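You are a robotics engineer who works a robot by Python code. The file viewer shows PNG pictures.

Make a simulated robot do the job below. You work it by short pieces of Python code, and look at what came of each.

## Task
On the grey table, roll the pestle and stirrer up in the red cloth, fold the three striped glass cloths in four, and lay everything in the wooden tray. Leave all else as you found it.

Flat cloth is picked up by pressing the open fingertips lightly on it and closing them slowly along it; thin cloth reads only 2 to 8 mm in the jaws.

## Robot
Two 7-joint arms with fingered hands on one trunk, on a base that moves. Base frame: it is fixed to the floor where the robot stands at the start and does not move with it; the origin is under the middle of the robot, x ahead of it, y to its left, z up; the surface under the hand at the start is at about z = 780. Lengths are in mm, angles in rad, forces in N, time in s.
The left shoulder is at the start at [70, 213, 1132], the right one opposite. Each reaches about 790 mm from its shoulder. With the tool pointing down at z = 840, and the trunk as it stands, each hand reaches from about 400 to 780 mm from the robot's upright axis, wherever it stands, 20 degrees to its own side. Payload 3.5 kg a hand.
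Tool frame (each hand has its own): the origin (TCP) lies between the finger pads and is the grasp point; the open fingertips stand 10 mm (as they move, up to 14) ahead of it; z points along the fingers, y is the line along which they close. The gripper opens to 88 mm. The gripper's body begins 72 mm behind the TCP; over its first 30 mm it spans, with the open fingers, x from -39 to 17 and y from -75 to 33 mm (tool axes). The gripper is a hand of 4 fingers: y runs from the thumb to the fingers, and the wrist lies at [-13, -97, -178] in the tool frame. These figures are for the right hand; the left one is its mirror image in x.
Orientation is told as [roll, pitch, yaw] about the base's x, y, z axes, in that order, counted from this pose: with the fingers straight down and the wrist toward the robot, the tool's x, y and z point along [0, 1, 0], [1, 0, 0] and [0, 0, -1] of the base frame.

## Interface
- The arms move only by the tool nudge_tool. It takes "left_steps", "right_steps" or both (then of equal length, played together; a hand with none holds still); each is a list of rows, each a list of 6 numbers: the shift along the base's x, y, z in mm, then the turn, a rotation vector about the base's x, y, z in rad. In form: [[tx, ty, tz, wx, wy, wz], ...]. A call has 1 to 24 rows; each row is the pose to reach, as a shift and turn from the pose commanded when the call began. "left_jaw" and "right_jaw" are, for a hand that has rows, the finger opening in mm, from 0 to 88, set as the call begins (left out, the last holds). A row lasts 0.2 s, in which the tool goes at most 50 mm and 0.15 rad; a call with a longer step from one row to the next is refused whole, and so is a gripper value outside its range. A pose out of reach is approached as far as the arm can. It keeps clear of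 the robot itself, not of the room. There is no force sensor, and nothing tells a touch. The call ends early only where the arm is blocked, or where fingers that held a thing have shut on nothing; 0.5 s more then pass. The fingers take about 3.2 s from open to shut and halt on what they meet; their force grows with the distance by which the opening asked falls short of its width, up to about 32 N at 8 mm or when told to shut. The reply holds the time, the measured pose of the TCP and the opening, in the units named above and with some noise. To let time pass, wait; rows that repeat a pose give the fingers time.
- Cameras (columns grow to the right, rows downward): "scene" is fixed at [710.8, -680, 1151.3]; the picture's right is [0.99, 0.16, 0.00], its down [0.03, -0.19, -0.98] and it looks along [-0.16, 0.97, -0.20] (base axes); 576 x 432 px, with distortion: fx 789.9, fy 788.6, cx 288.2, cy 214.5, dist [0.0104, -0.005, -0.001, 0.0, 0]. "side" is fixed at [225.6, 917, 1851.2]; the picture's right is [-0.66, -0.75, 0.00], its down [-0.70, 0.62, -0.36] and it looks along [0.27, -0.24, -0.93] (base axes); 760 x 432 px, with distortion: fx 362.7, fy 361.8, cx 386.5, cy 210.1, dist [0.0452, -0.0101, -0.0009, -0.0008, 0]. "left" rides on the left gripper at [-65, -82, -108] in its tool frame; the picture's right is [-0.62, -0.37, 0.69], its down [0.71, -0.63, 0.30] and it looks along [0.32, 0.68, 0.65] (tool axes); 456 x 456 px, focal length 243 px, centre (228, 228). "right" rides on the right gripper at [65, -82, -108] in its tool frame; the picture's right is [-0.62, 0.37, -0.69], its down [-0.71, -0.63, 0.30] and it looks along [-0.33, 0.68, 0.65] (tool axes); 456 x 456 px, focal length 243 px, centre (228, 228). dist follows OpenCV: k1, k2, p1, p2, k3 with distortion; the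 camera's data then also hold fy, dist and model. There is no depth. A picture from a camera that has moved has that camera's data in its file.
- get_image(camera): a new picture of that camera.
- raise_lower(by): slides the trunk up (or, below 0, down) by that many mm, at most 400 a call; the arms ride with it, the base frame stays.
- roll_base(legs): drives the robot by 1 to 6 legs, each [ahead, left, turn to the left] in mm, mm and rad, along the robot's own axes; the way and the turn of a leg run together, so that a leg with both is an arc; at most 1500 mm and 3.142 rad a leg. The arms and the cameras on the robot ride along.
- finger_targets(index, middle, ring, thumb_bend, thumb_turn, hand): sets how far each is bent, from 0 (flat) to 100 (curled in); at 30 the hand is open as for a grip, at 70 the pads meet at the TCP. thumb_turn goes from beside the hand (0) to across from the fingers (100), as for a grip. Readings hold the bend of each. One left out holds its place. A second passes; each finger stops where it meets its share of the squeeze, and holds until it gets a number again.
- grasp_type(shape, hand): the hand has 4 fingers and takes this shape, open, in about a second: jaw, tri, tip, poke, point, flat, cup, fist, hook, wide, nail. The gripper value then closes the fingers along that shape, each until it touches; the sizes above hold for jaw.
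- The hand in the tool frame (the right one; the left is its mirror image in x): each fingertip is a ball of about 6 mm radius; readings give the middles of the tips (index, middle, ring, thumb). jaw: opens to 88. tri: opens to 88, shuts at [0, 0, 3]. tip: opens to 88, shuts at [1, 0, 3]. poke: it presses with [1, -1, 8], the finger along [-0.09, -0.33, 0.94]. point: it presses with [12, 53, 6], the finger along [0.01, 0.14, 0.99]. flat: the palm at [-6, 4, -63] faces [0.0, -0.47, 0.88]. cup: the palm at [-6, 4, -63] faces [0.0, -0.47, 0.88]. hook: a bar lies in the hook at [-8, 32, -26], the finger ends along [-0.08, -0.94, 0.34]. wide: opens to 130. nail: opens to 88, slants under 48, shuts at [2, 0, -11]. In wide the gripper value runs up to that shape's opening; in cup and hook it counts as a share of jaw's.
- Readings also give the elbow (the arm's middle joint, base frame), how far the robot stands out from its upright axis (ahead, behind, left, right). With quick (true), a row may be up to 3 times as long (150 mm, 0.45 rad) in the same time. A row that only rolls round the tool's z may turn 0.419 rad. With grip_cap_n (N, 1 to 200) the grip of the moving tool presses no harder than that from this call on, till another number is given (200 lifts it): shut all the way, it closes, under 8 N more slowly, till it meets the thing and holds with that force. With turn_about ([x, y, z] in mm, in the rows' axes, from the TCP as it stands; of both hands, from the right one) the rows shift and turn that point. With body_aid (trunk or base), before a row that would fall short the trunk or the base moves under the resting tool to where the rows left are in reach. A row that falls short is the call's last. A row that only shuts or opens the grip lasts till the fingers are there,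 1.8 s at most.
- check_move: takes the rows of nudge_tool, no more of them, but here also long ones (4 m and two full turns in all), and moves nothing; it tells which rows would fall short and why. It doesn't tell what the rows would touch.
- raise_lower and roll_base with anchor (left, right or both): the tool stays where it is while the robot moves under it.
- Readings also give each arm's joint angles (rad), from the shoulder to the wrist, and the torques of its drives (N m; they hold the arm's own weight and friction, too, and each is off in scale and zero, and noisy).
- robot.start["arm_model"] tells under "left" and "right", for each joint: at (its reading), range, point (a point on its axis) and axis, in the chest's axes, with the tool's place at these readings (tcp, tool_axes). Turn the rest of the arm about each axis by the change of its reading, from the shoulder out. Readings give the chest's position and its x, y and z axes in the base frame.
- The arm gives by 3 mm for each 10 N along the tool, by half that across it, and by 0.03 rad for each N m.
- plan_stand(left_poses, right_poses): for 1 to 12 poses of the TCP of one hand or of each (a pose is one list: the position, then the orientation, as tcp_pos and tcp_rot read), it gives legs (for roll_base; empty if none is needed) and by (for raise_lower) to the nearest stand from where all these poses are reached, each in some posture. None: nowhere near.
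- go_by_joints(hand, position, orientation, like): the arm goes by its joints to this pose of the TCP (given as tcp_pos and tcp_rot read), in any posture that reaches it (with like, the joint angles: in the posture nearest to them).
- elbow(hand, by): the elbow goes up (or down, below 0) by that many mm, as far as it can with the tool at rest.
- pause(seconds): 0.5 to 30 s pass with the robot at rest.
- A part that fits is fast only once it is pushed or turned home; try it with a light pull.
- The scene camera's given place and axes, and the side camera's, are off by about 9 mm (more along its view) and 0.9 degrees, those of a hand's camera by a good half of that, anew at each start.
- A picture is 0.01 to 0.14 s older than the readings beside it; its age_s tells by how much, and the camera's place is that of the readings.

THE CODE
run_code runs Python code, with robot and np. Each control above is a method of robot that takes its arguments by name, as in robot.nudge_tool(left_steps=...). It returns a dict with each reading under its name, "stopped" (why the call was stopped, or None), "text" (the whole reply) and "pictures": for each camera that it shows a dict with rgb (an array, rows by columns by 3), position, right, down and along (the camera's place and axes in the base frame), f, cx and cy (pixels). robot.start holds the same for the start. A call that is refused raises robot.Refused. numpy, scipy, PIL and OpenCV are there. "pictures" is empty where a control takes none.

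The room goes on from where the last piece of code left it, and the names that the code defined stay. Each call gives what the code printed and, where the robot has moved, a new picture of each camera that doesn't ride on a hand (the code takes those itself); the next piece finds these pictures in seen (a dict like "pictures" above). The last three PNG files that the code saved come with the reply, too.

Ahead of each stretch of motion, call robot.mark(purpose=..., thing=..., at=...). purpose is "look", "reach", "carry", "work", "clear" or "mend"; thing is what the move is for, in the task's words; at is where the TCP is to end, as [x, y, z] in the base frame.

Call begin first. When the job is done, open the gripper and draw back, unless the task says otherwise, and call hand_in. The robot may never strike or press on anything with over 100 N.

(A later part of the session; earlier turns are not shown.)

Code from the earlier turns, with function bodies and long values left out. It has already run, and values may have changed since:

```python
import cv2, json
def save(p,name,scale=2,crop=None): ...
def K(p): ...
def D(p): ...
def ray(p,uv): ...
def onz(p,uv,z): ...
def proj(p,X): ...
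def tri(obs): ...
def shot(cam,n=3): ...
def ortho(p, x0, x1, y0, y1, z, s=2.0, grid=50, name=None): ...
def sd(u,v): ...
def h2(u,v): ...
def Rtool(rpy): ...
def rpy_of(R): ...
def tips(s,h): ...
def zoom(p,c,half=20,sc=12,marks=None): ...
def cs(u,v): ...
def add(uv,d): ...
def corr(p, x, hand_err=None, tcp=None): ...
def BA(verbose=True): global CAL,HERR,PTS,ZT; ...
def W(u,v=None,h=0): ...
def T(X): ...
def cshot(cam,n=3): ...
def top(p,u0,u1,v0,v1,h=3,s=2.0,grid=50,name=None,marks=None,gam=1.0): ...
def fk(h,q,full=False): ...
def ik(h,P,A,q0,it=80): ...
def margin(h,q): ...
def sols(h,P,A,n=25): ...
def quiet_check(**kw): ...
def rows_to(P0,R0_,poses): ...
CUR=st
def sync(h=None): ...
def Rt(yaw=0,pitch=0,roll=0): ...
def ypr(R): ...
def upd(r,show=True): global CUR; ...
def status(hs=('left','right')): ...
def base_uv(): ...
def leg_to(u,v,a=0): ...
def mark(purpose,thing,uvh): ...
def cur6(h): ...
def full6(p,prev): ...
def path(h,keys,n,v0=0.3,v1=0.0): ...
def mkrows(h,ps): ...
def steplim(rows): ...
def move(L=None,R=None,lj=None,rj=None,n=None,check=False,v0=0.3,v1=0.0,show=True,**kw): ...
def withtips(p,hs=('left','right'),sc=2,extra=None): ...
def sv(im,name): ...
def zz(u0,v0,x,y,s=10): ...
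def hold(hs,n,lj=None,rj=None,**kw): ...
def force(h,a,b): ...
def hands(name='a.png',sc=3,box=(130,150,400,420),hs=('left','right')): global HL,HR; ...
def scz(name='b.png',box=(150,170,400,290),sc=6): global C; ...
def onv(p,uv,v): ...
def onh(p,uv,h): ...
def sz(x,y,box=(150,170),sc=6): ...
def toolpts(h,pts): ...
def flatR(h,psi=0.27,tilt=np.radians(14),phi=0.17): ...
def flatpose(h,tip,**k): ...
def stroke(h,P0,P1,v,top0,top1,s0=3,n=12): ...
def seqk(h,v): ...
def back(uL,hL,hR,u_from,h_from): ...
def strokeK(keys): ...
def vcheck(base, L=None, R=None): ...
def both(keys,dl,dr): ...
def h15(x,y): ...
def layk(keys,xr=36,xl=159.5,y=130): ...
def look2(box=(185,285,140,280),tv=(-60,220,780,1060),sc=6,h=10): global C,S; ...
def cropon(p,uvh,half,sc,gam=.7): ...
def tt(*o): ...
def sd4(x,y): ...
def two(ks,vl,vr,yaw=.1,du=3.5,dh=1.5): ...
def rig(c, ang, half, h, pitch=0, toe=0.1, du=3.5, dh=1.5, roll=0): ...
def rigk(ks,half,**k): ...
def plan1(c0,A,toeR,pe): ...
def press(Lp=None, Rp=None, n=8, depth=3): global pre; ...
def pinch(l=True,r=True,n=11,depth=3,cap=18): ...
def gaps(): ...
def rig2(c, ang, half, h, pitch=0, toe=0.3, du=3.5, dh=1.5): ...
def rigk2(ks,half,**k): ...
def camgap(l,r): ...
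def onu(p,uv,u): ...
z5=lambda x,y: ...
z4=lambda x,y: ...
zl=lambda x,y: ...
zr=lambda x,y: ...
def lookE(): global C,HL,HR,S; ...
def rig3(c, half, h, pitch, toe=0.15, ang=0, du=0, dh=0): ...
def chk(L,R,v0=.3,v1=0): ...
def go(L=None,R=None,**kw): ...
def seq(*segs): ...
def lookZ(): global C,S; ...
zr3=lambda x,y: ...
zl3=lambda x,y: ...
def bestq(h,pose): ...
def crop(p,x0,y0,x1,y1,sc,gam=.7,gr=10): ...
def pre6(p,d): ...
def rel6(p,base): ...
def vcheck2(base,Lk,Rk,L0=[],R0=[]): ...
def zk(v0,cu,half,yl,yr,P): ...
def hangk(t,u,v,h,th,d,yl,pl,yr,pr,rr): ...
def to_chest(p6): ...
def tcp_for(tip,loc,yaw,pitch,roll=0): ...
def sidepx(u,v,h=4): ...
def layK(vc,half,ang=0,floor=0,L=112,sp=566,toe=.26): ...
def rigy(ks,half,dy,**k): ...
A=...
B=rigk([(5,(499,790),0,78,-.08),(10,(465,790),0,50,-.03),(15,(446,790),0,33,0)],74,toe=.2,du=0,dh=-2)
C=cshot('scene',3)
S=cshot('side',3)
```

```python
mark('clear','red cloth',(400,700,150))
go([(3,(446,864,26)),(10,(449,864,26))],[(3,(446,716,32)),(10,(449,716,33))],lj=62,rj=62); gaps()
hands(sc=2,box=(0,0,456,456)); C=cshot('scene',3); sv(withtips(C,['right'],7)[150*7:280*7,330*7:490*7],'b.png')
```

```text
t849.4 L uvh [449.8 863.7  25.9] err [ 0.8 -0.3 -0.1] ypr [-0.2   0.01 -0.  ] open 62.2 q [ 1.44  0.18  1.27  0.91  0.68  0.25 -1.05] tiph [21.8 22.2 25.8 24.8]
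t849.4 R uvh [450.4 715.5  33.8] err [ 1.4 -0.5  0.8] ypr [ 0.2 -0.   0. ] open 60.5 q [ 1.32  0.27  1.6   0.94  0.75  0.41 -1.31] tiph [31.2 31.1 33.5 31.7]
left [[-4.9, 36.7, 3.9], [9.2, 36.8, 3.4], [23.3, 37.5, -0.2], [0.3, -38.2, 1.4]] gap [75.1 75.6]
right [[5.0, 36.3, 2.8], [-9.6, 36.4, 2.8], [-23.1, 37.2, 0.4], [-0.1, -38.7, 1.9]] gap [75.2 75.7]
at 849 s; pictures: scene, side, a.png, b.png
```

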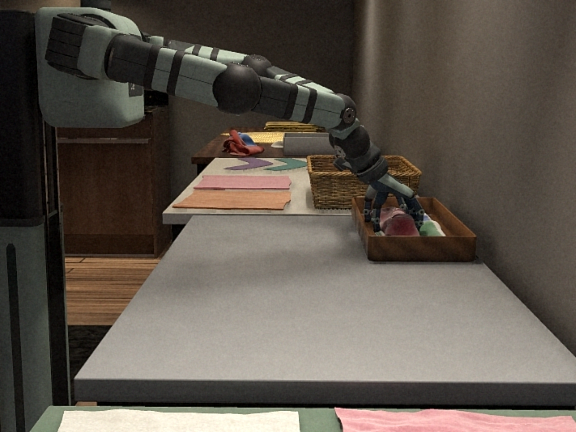

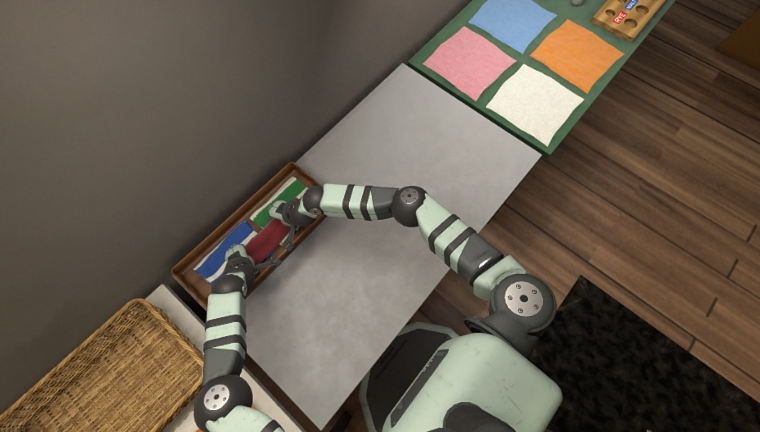

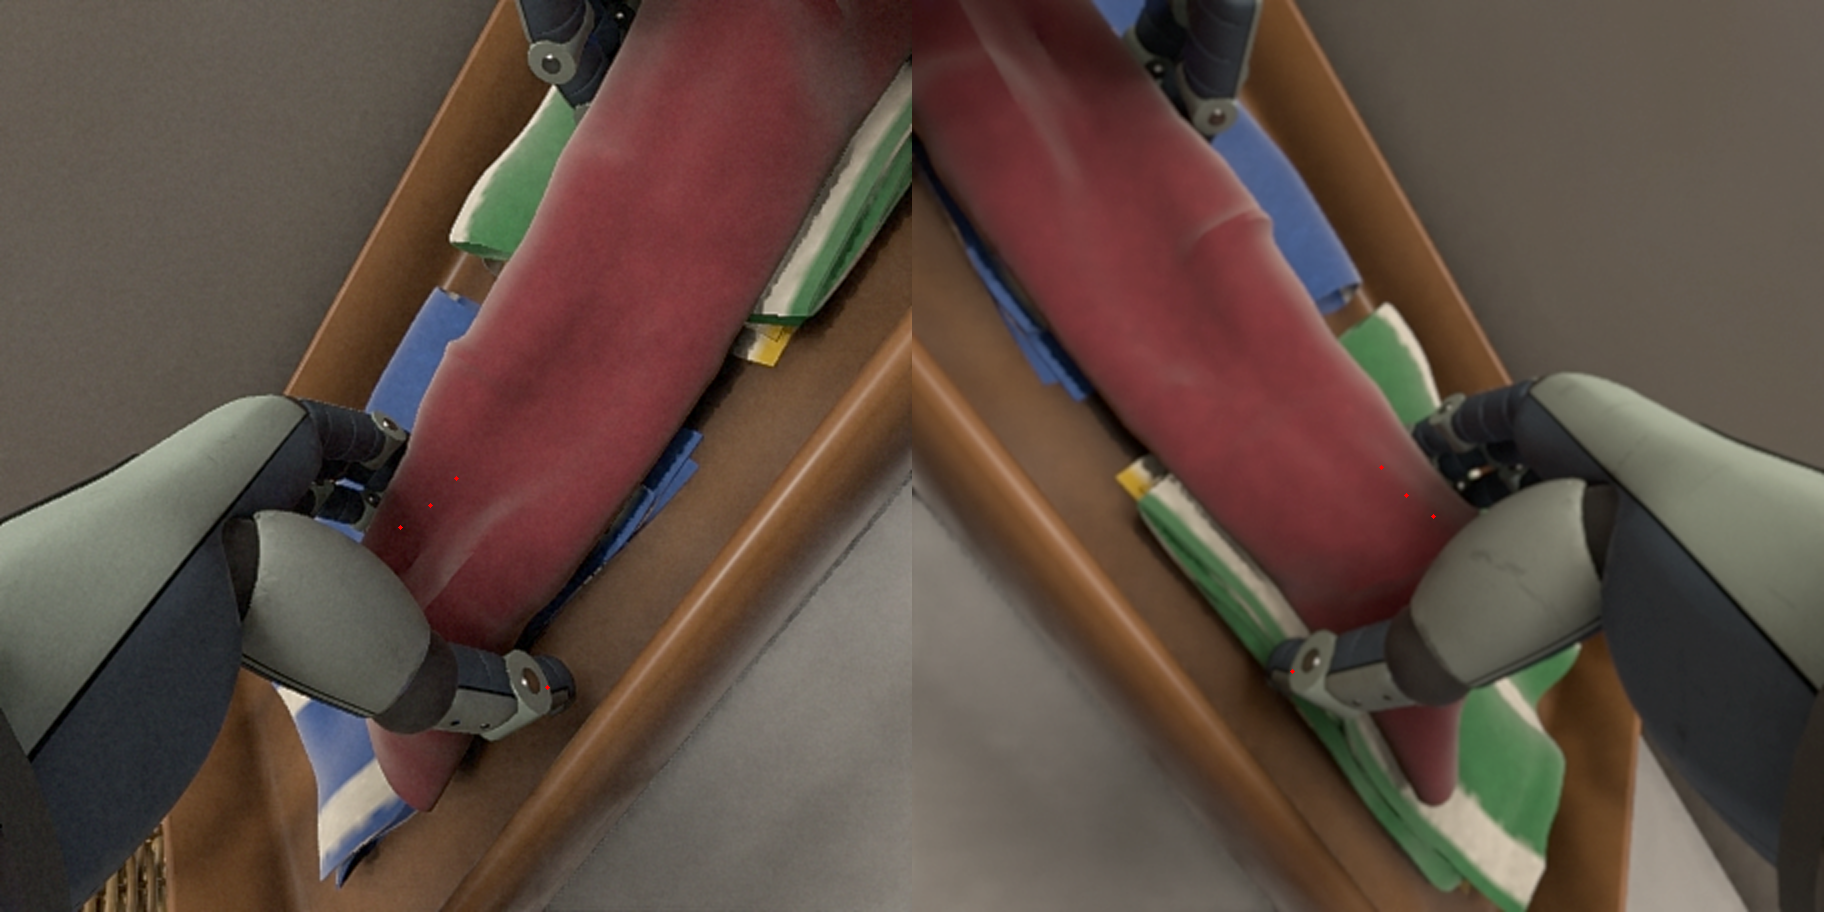

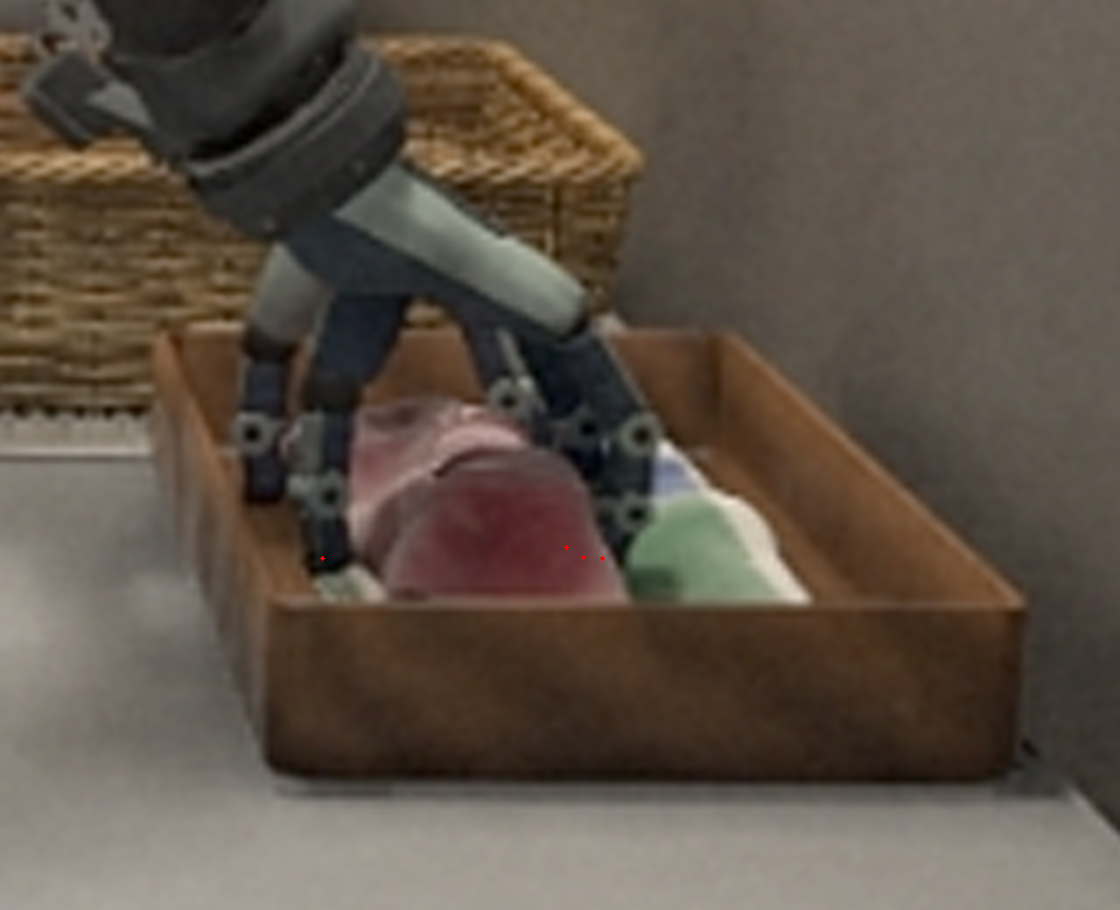

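```python
L1=[(4,(454,864,55)),(9,(445,880,115,-.2,-.05,0)),(14,(400,915,170,-.25,-.12,0))]
R1=[(4,(454,716,62)),(9,(445,700,118,.2,-.05,0)),(14,(400,660,170,.25,-.12,0))]
L2=[(12,(235,965,190,-.25,-.35,0))]; R2=[(12,(235,610,190,.25,-.35,0))]
print(seq((L1,R1),(L2,R2)))
go(L1,R1,v1=.4)
HL=cshot('left',4); HR=cshot('right',4); sv(np.hstack([crop(HL,130,60,456,456,2.7,.6,50),crop(HR,0,60,326,456,2.7,.6,50)]),'a.png')
C=cshot('scene',5); sv(crop(C,340,180,490,270,8,gr=10),'b.png')
```

```text
every row is in reach
t852.8 L uvh [401.7 915.5 169.6] err [ 1.7  0.5 -0.4] ypr [-0.25 -0.11 -0.  ] open 62.2 q [ 1.73  0.6   1.36  1.6   0.87  0.39 -0.9 ] tiph [169.9 170.4 174.  163.9]
t852.8 R uvh [401.3 659.4 170.9] err [ 1.3 -0.6  0.9] ypr [ 0.25 -0.12 -0.  ] open 60.5 q [ 1.49  0.66  1.74  1.59  1.03  0.5  -1.09] tiph [172.4 172.4 174.8 164.5]
at 853 s; pictures: scene, side, a.png, b.png
```

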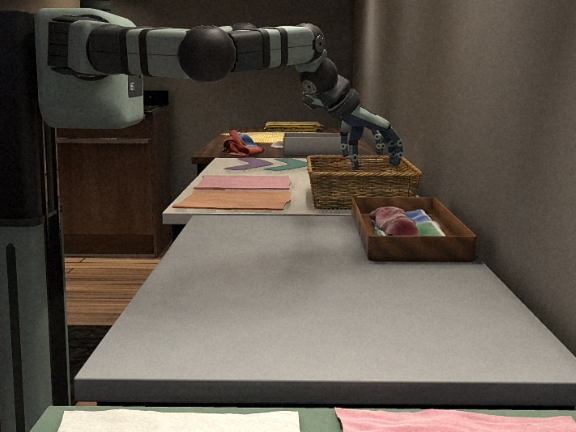

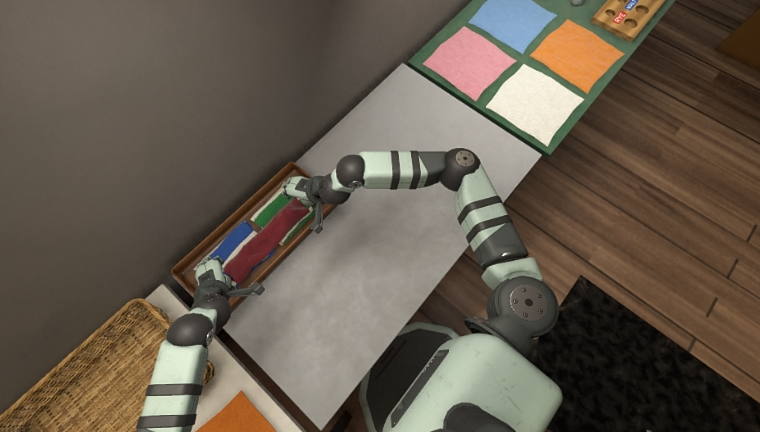

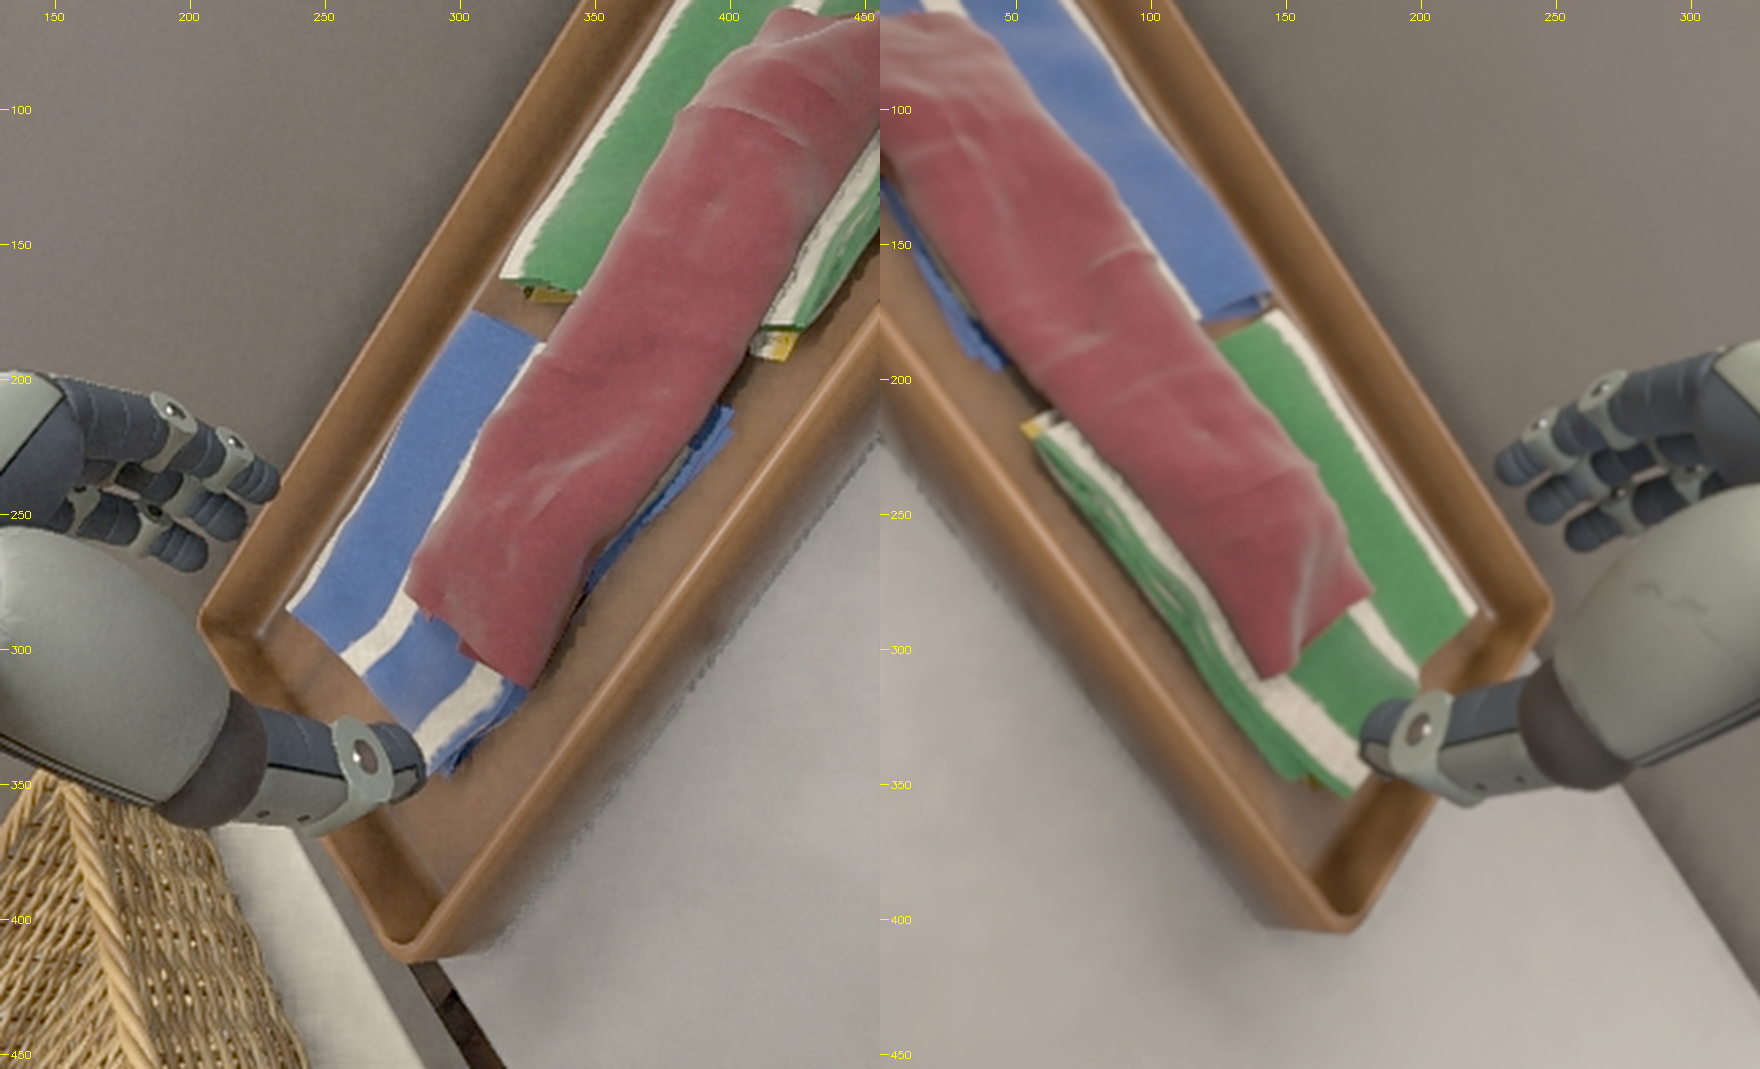

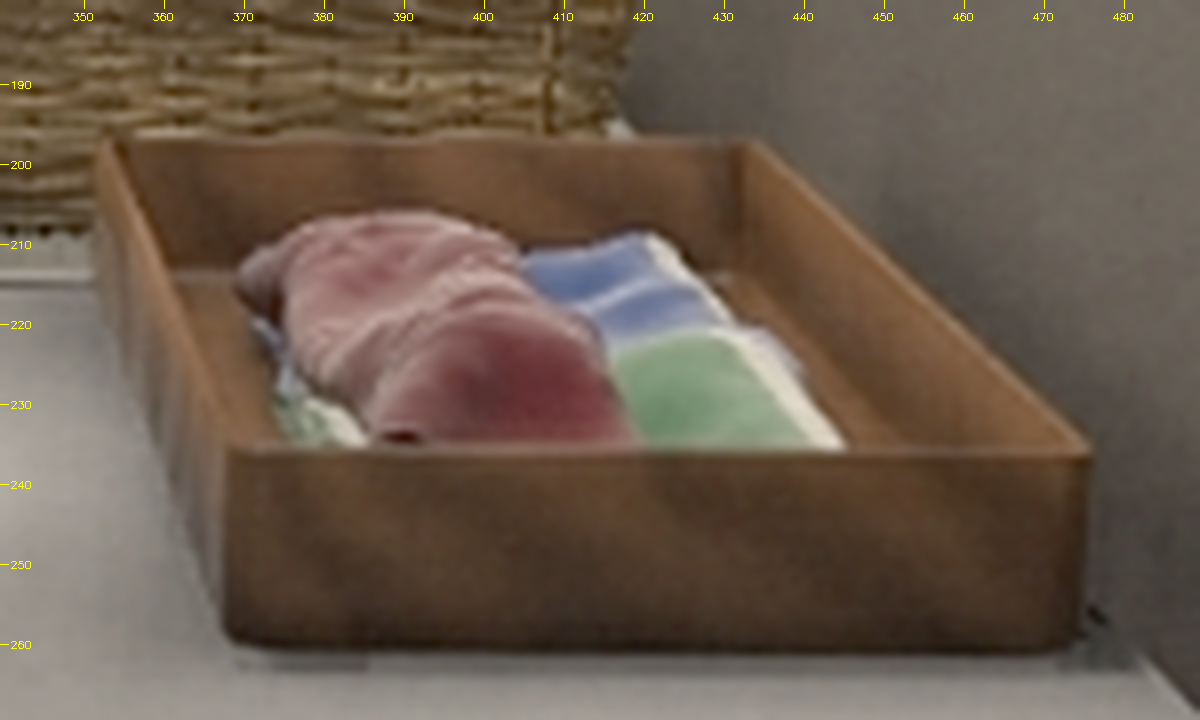

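```python
mark('clear','wooden tray',(235,610,190))
go(L2,R2,v0=.5)
S=cshot('side',6); C=cshot('scene',6)
top(S,340,630,530,1060,22,2.6,name='c.png',grid=50,gam=.7)
P0=robot.start['pictures']
sv(np.vstack([cv2.resize(P0['side']['rgb'],None,fx=1.5,fy=1.5),cv2.resize(S['rgb'],None,fx=1.5,fy=1.5)]),'a.png')
sv(np.hstack([cv2.resize(P0['scene']['rgb'],None,fx=1.6,fy=1.6),cv2.resize(C['rgb'],None,fx=1.6,fy=1.6)]),'b.png')
```

```text
t855.9 L uvh [236.  965.9 190.6] err [1.  0.9 0.6] ypr [-0.25 -0.34 -0.  ] open 62.2 q [ 1.73  1.14  1.36  2.49  0.86  0.85 -0.77] tiph [199.4 199.8 203.4 176.4]
t855.9 R uvh [236.7 608.9 191.7] err [ 1.7 -1.1  1.7] ypr [ 0.25 -0.35  0.  ] open 60.5 q [ 1.35  1.24  1.79  2.49  0.91  0.81 -0.91] tiph [201.5 201.5 204.  176.7]
at 856 s; pictures: scene, side, c.png, a.png, b.png
```

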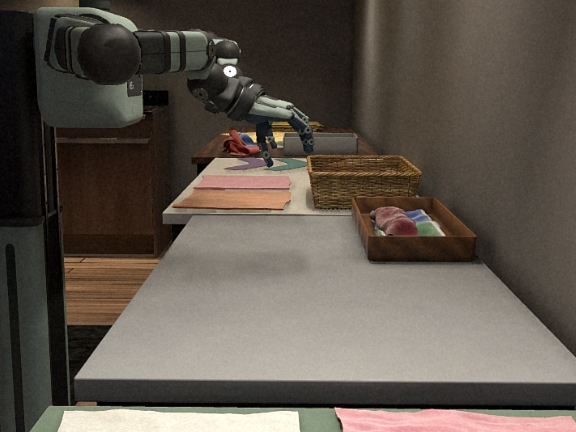

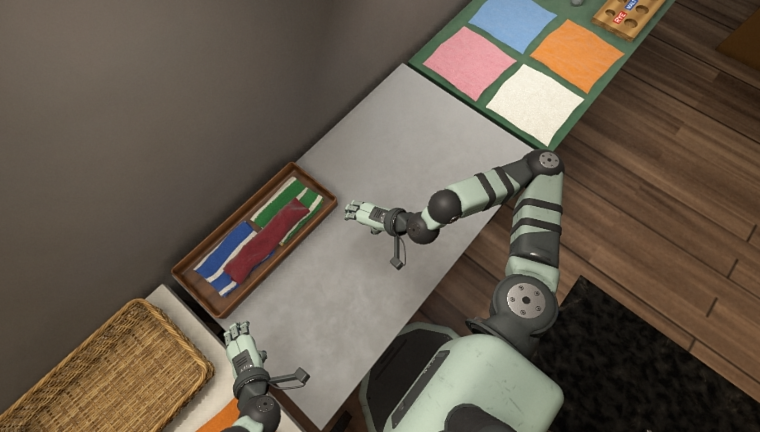

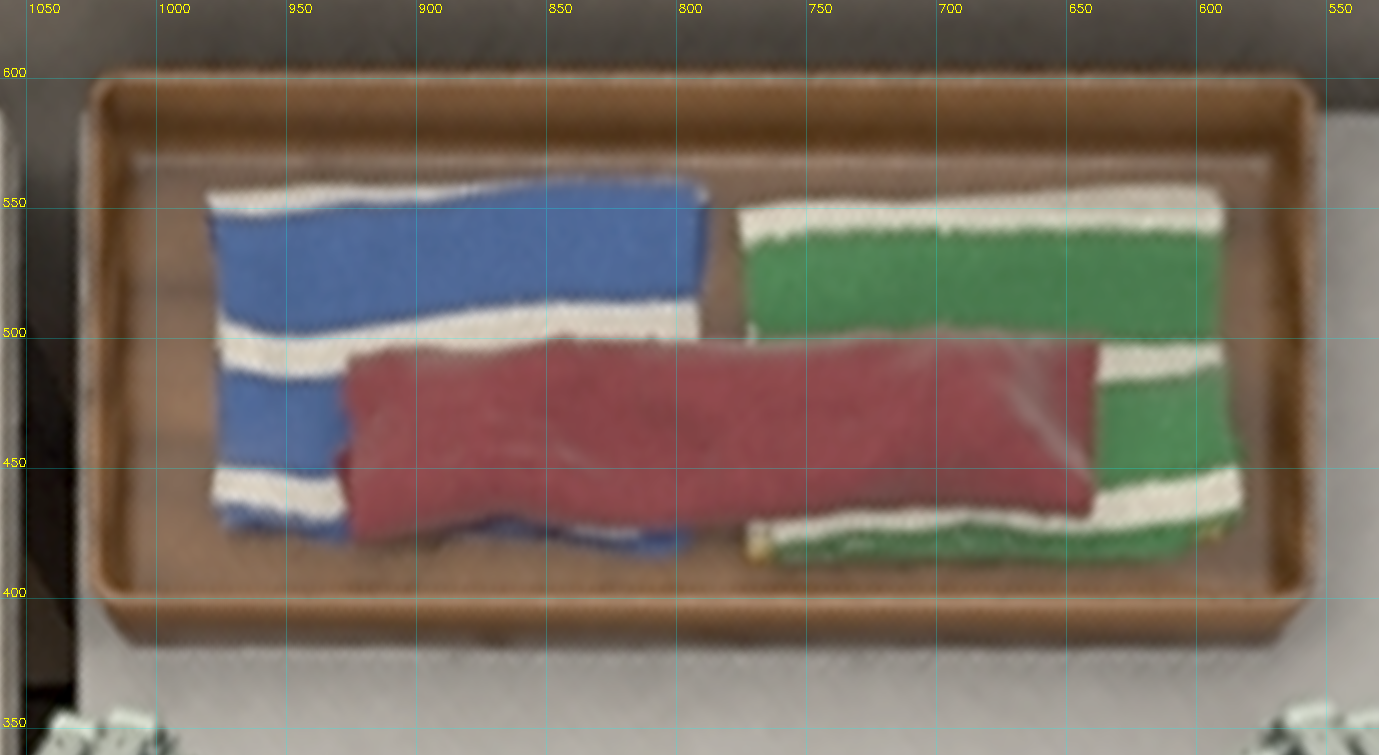

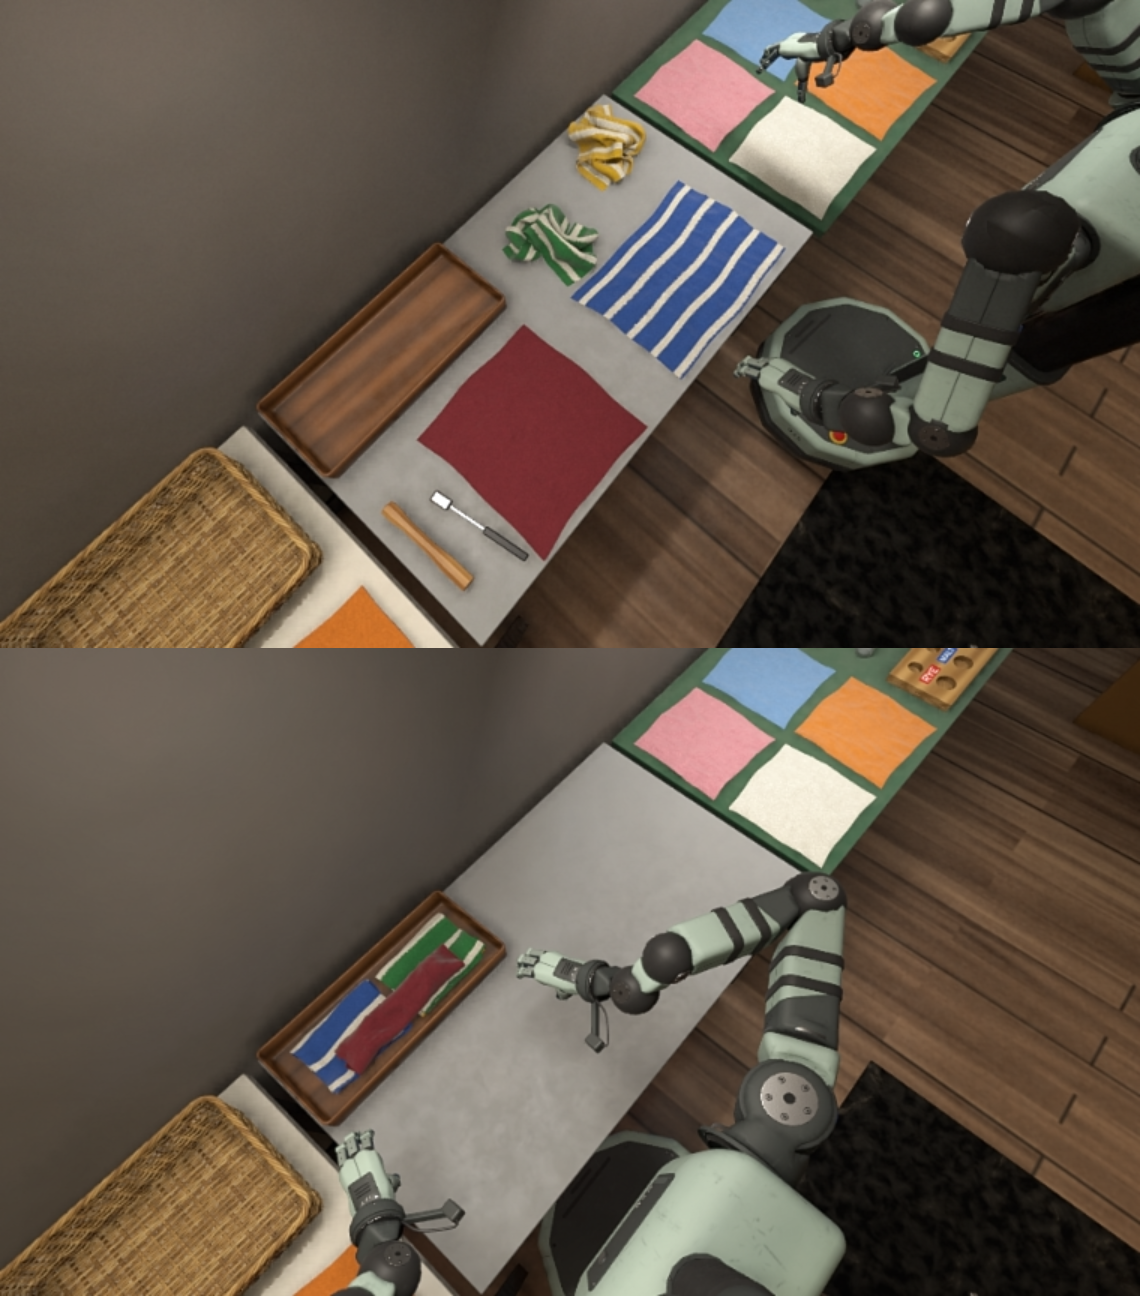

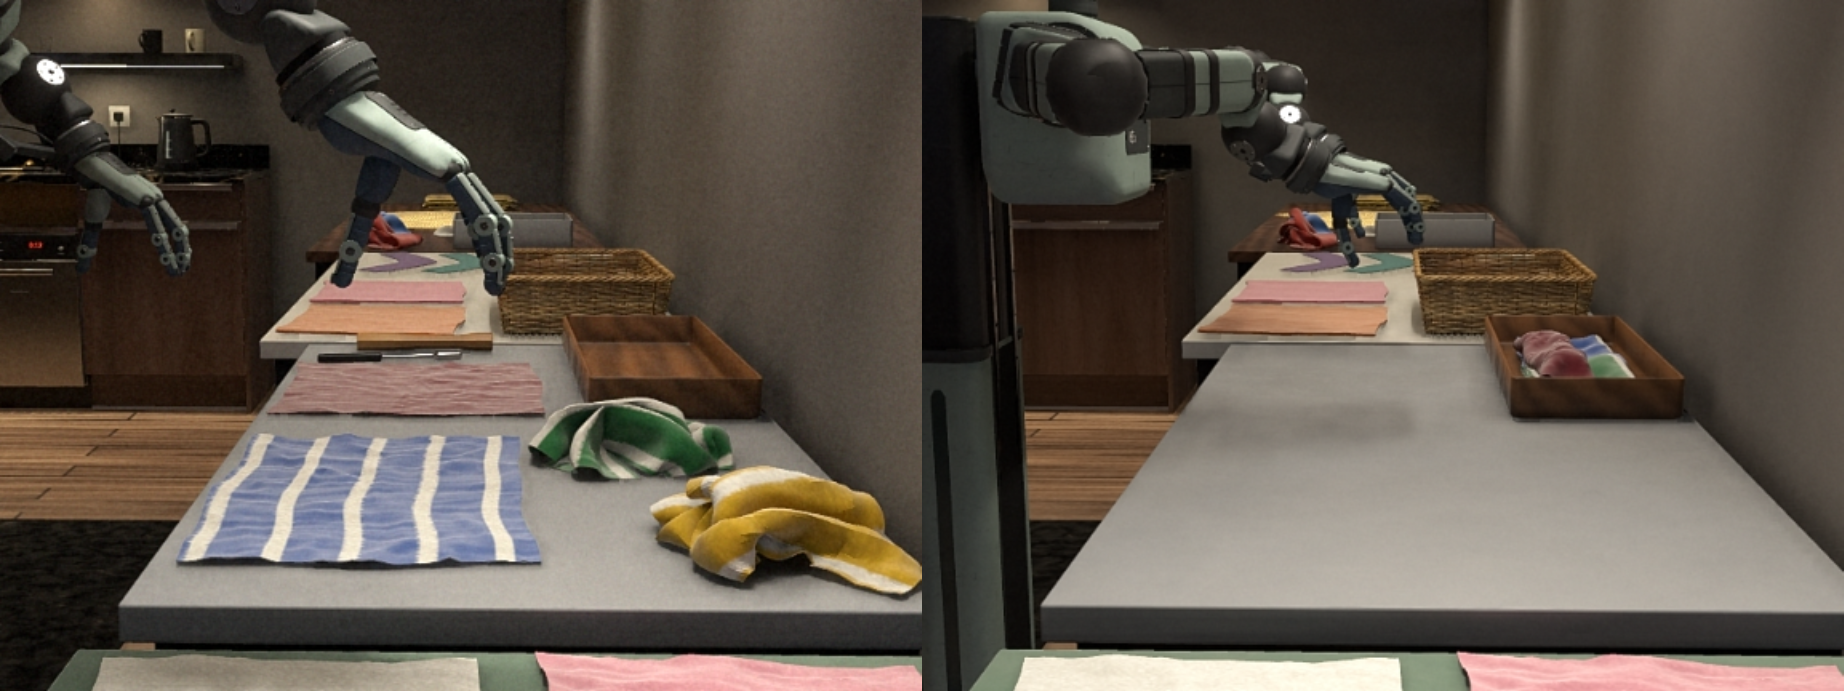

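Request:
hand_in()

```text
Handed in.
```

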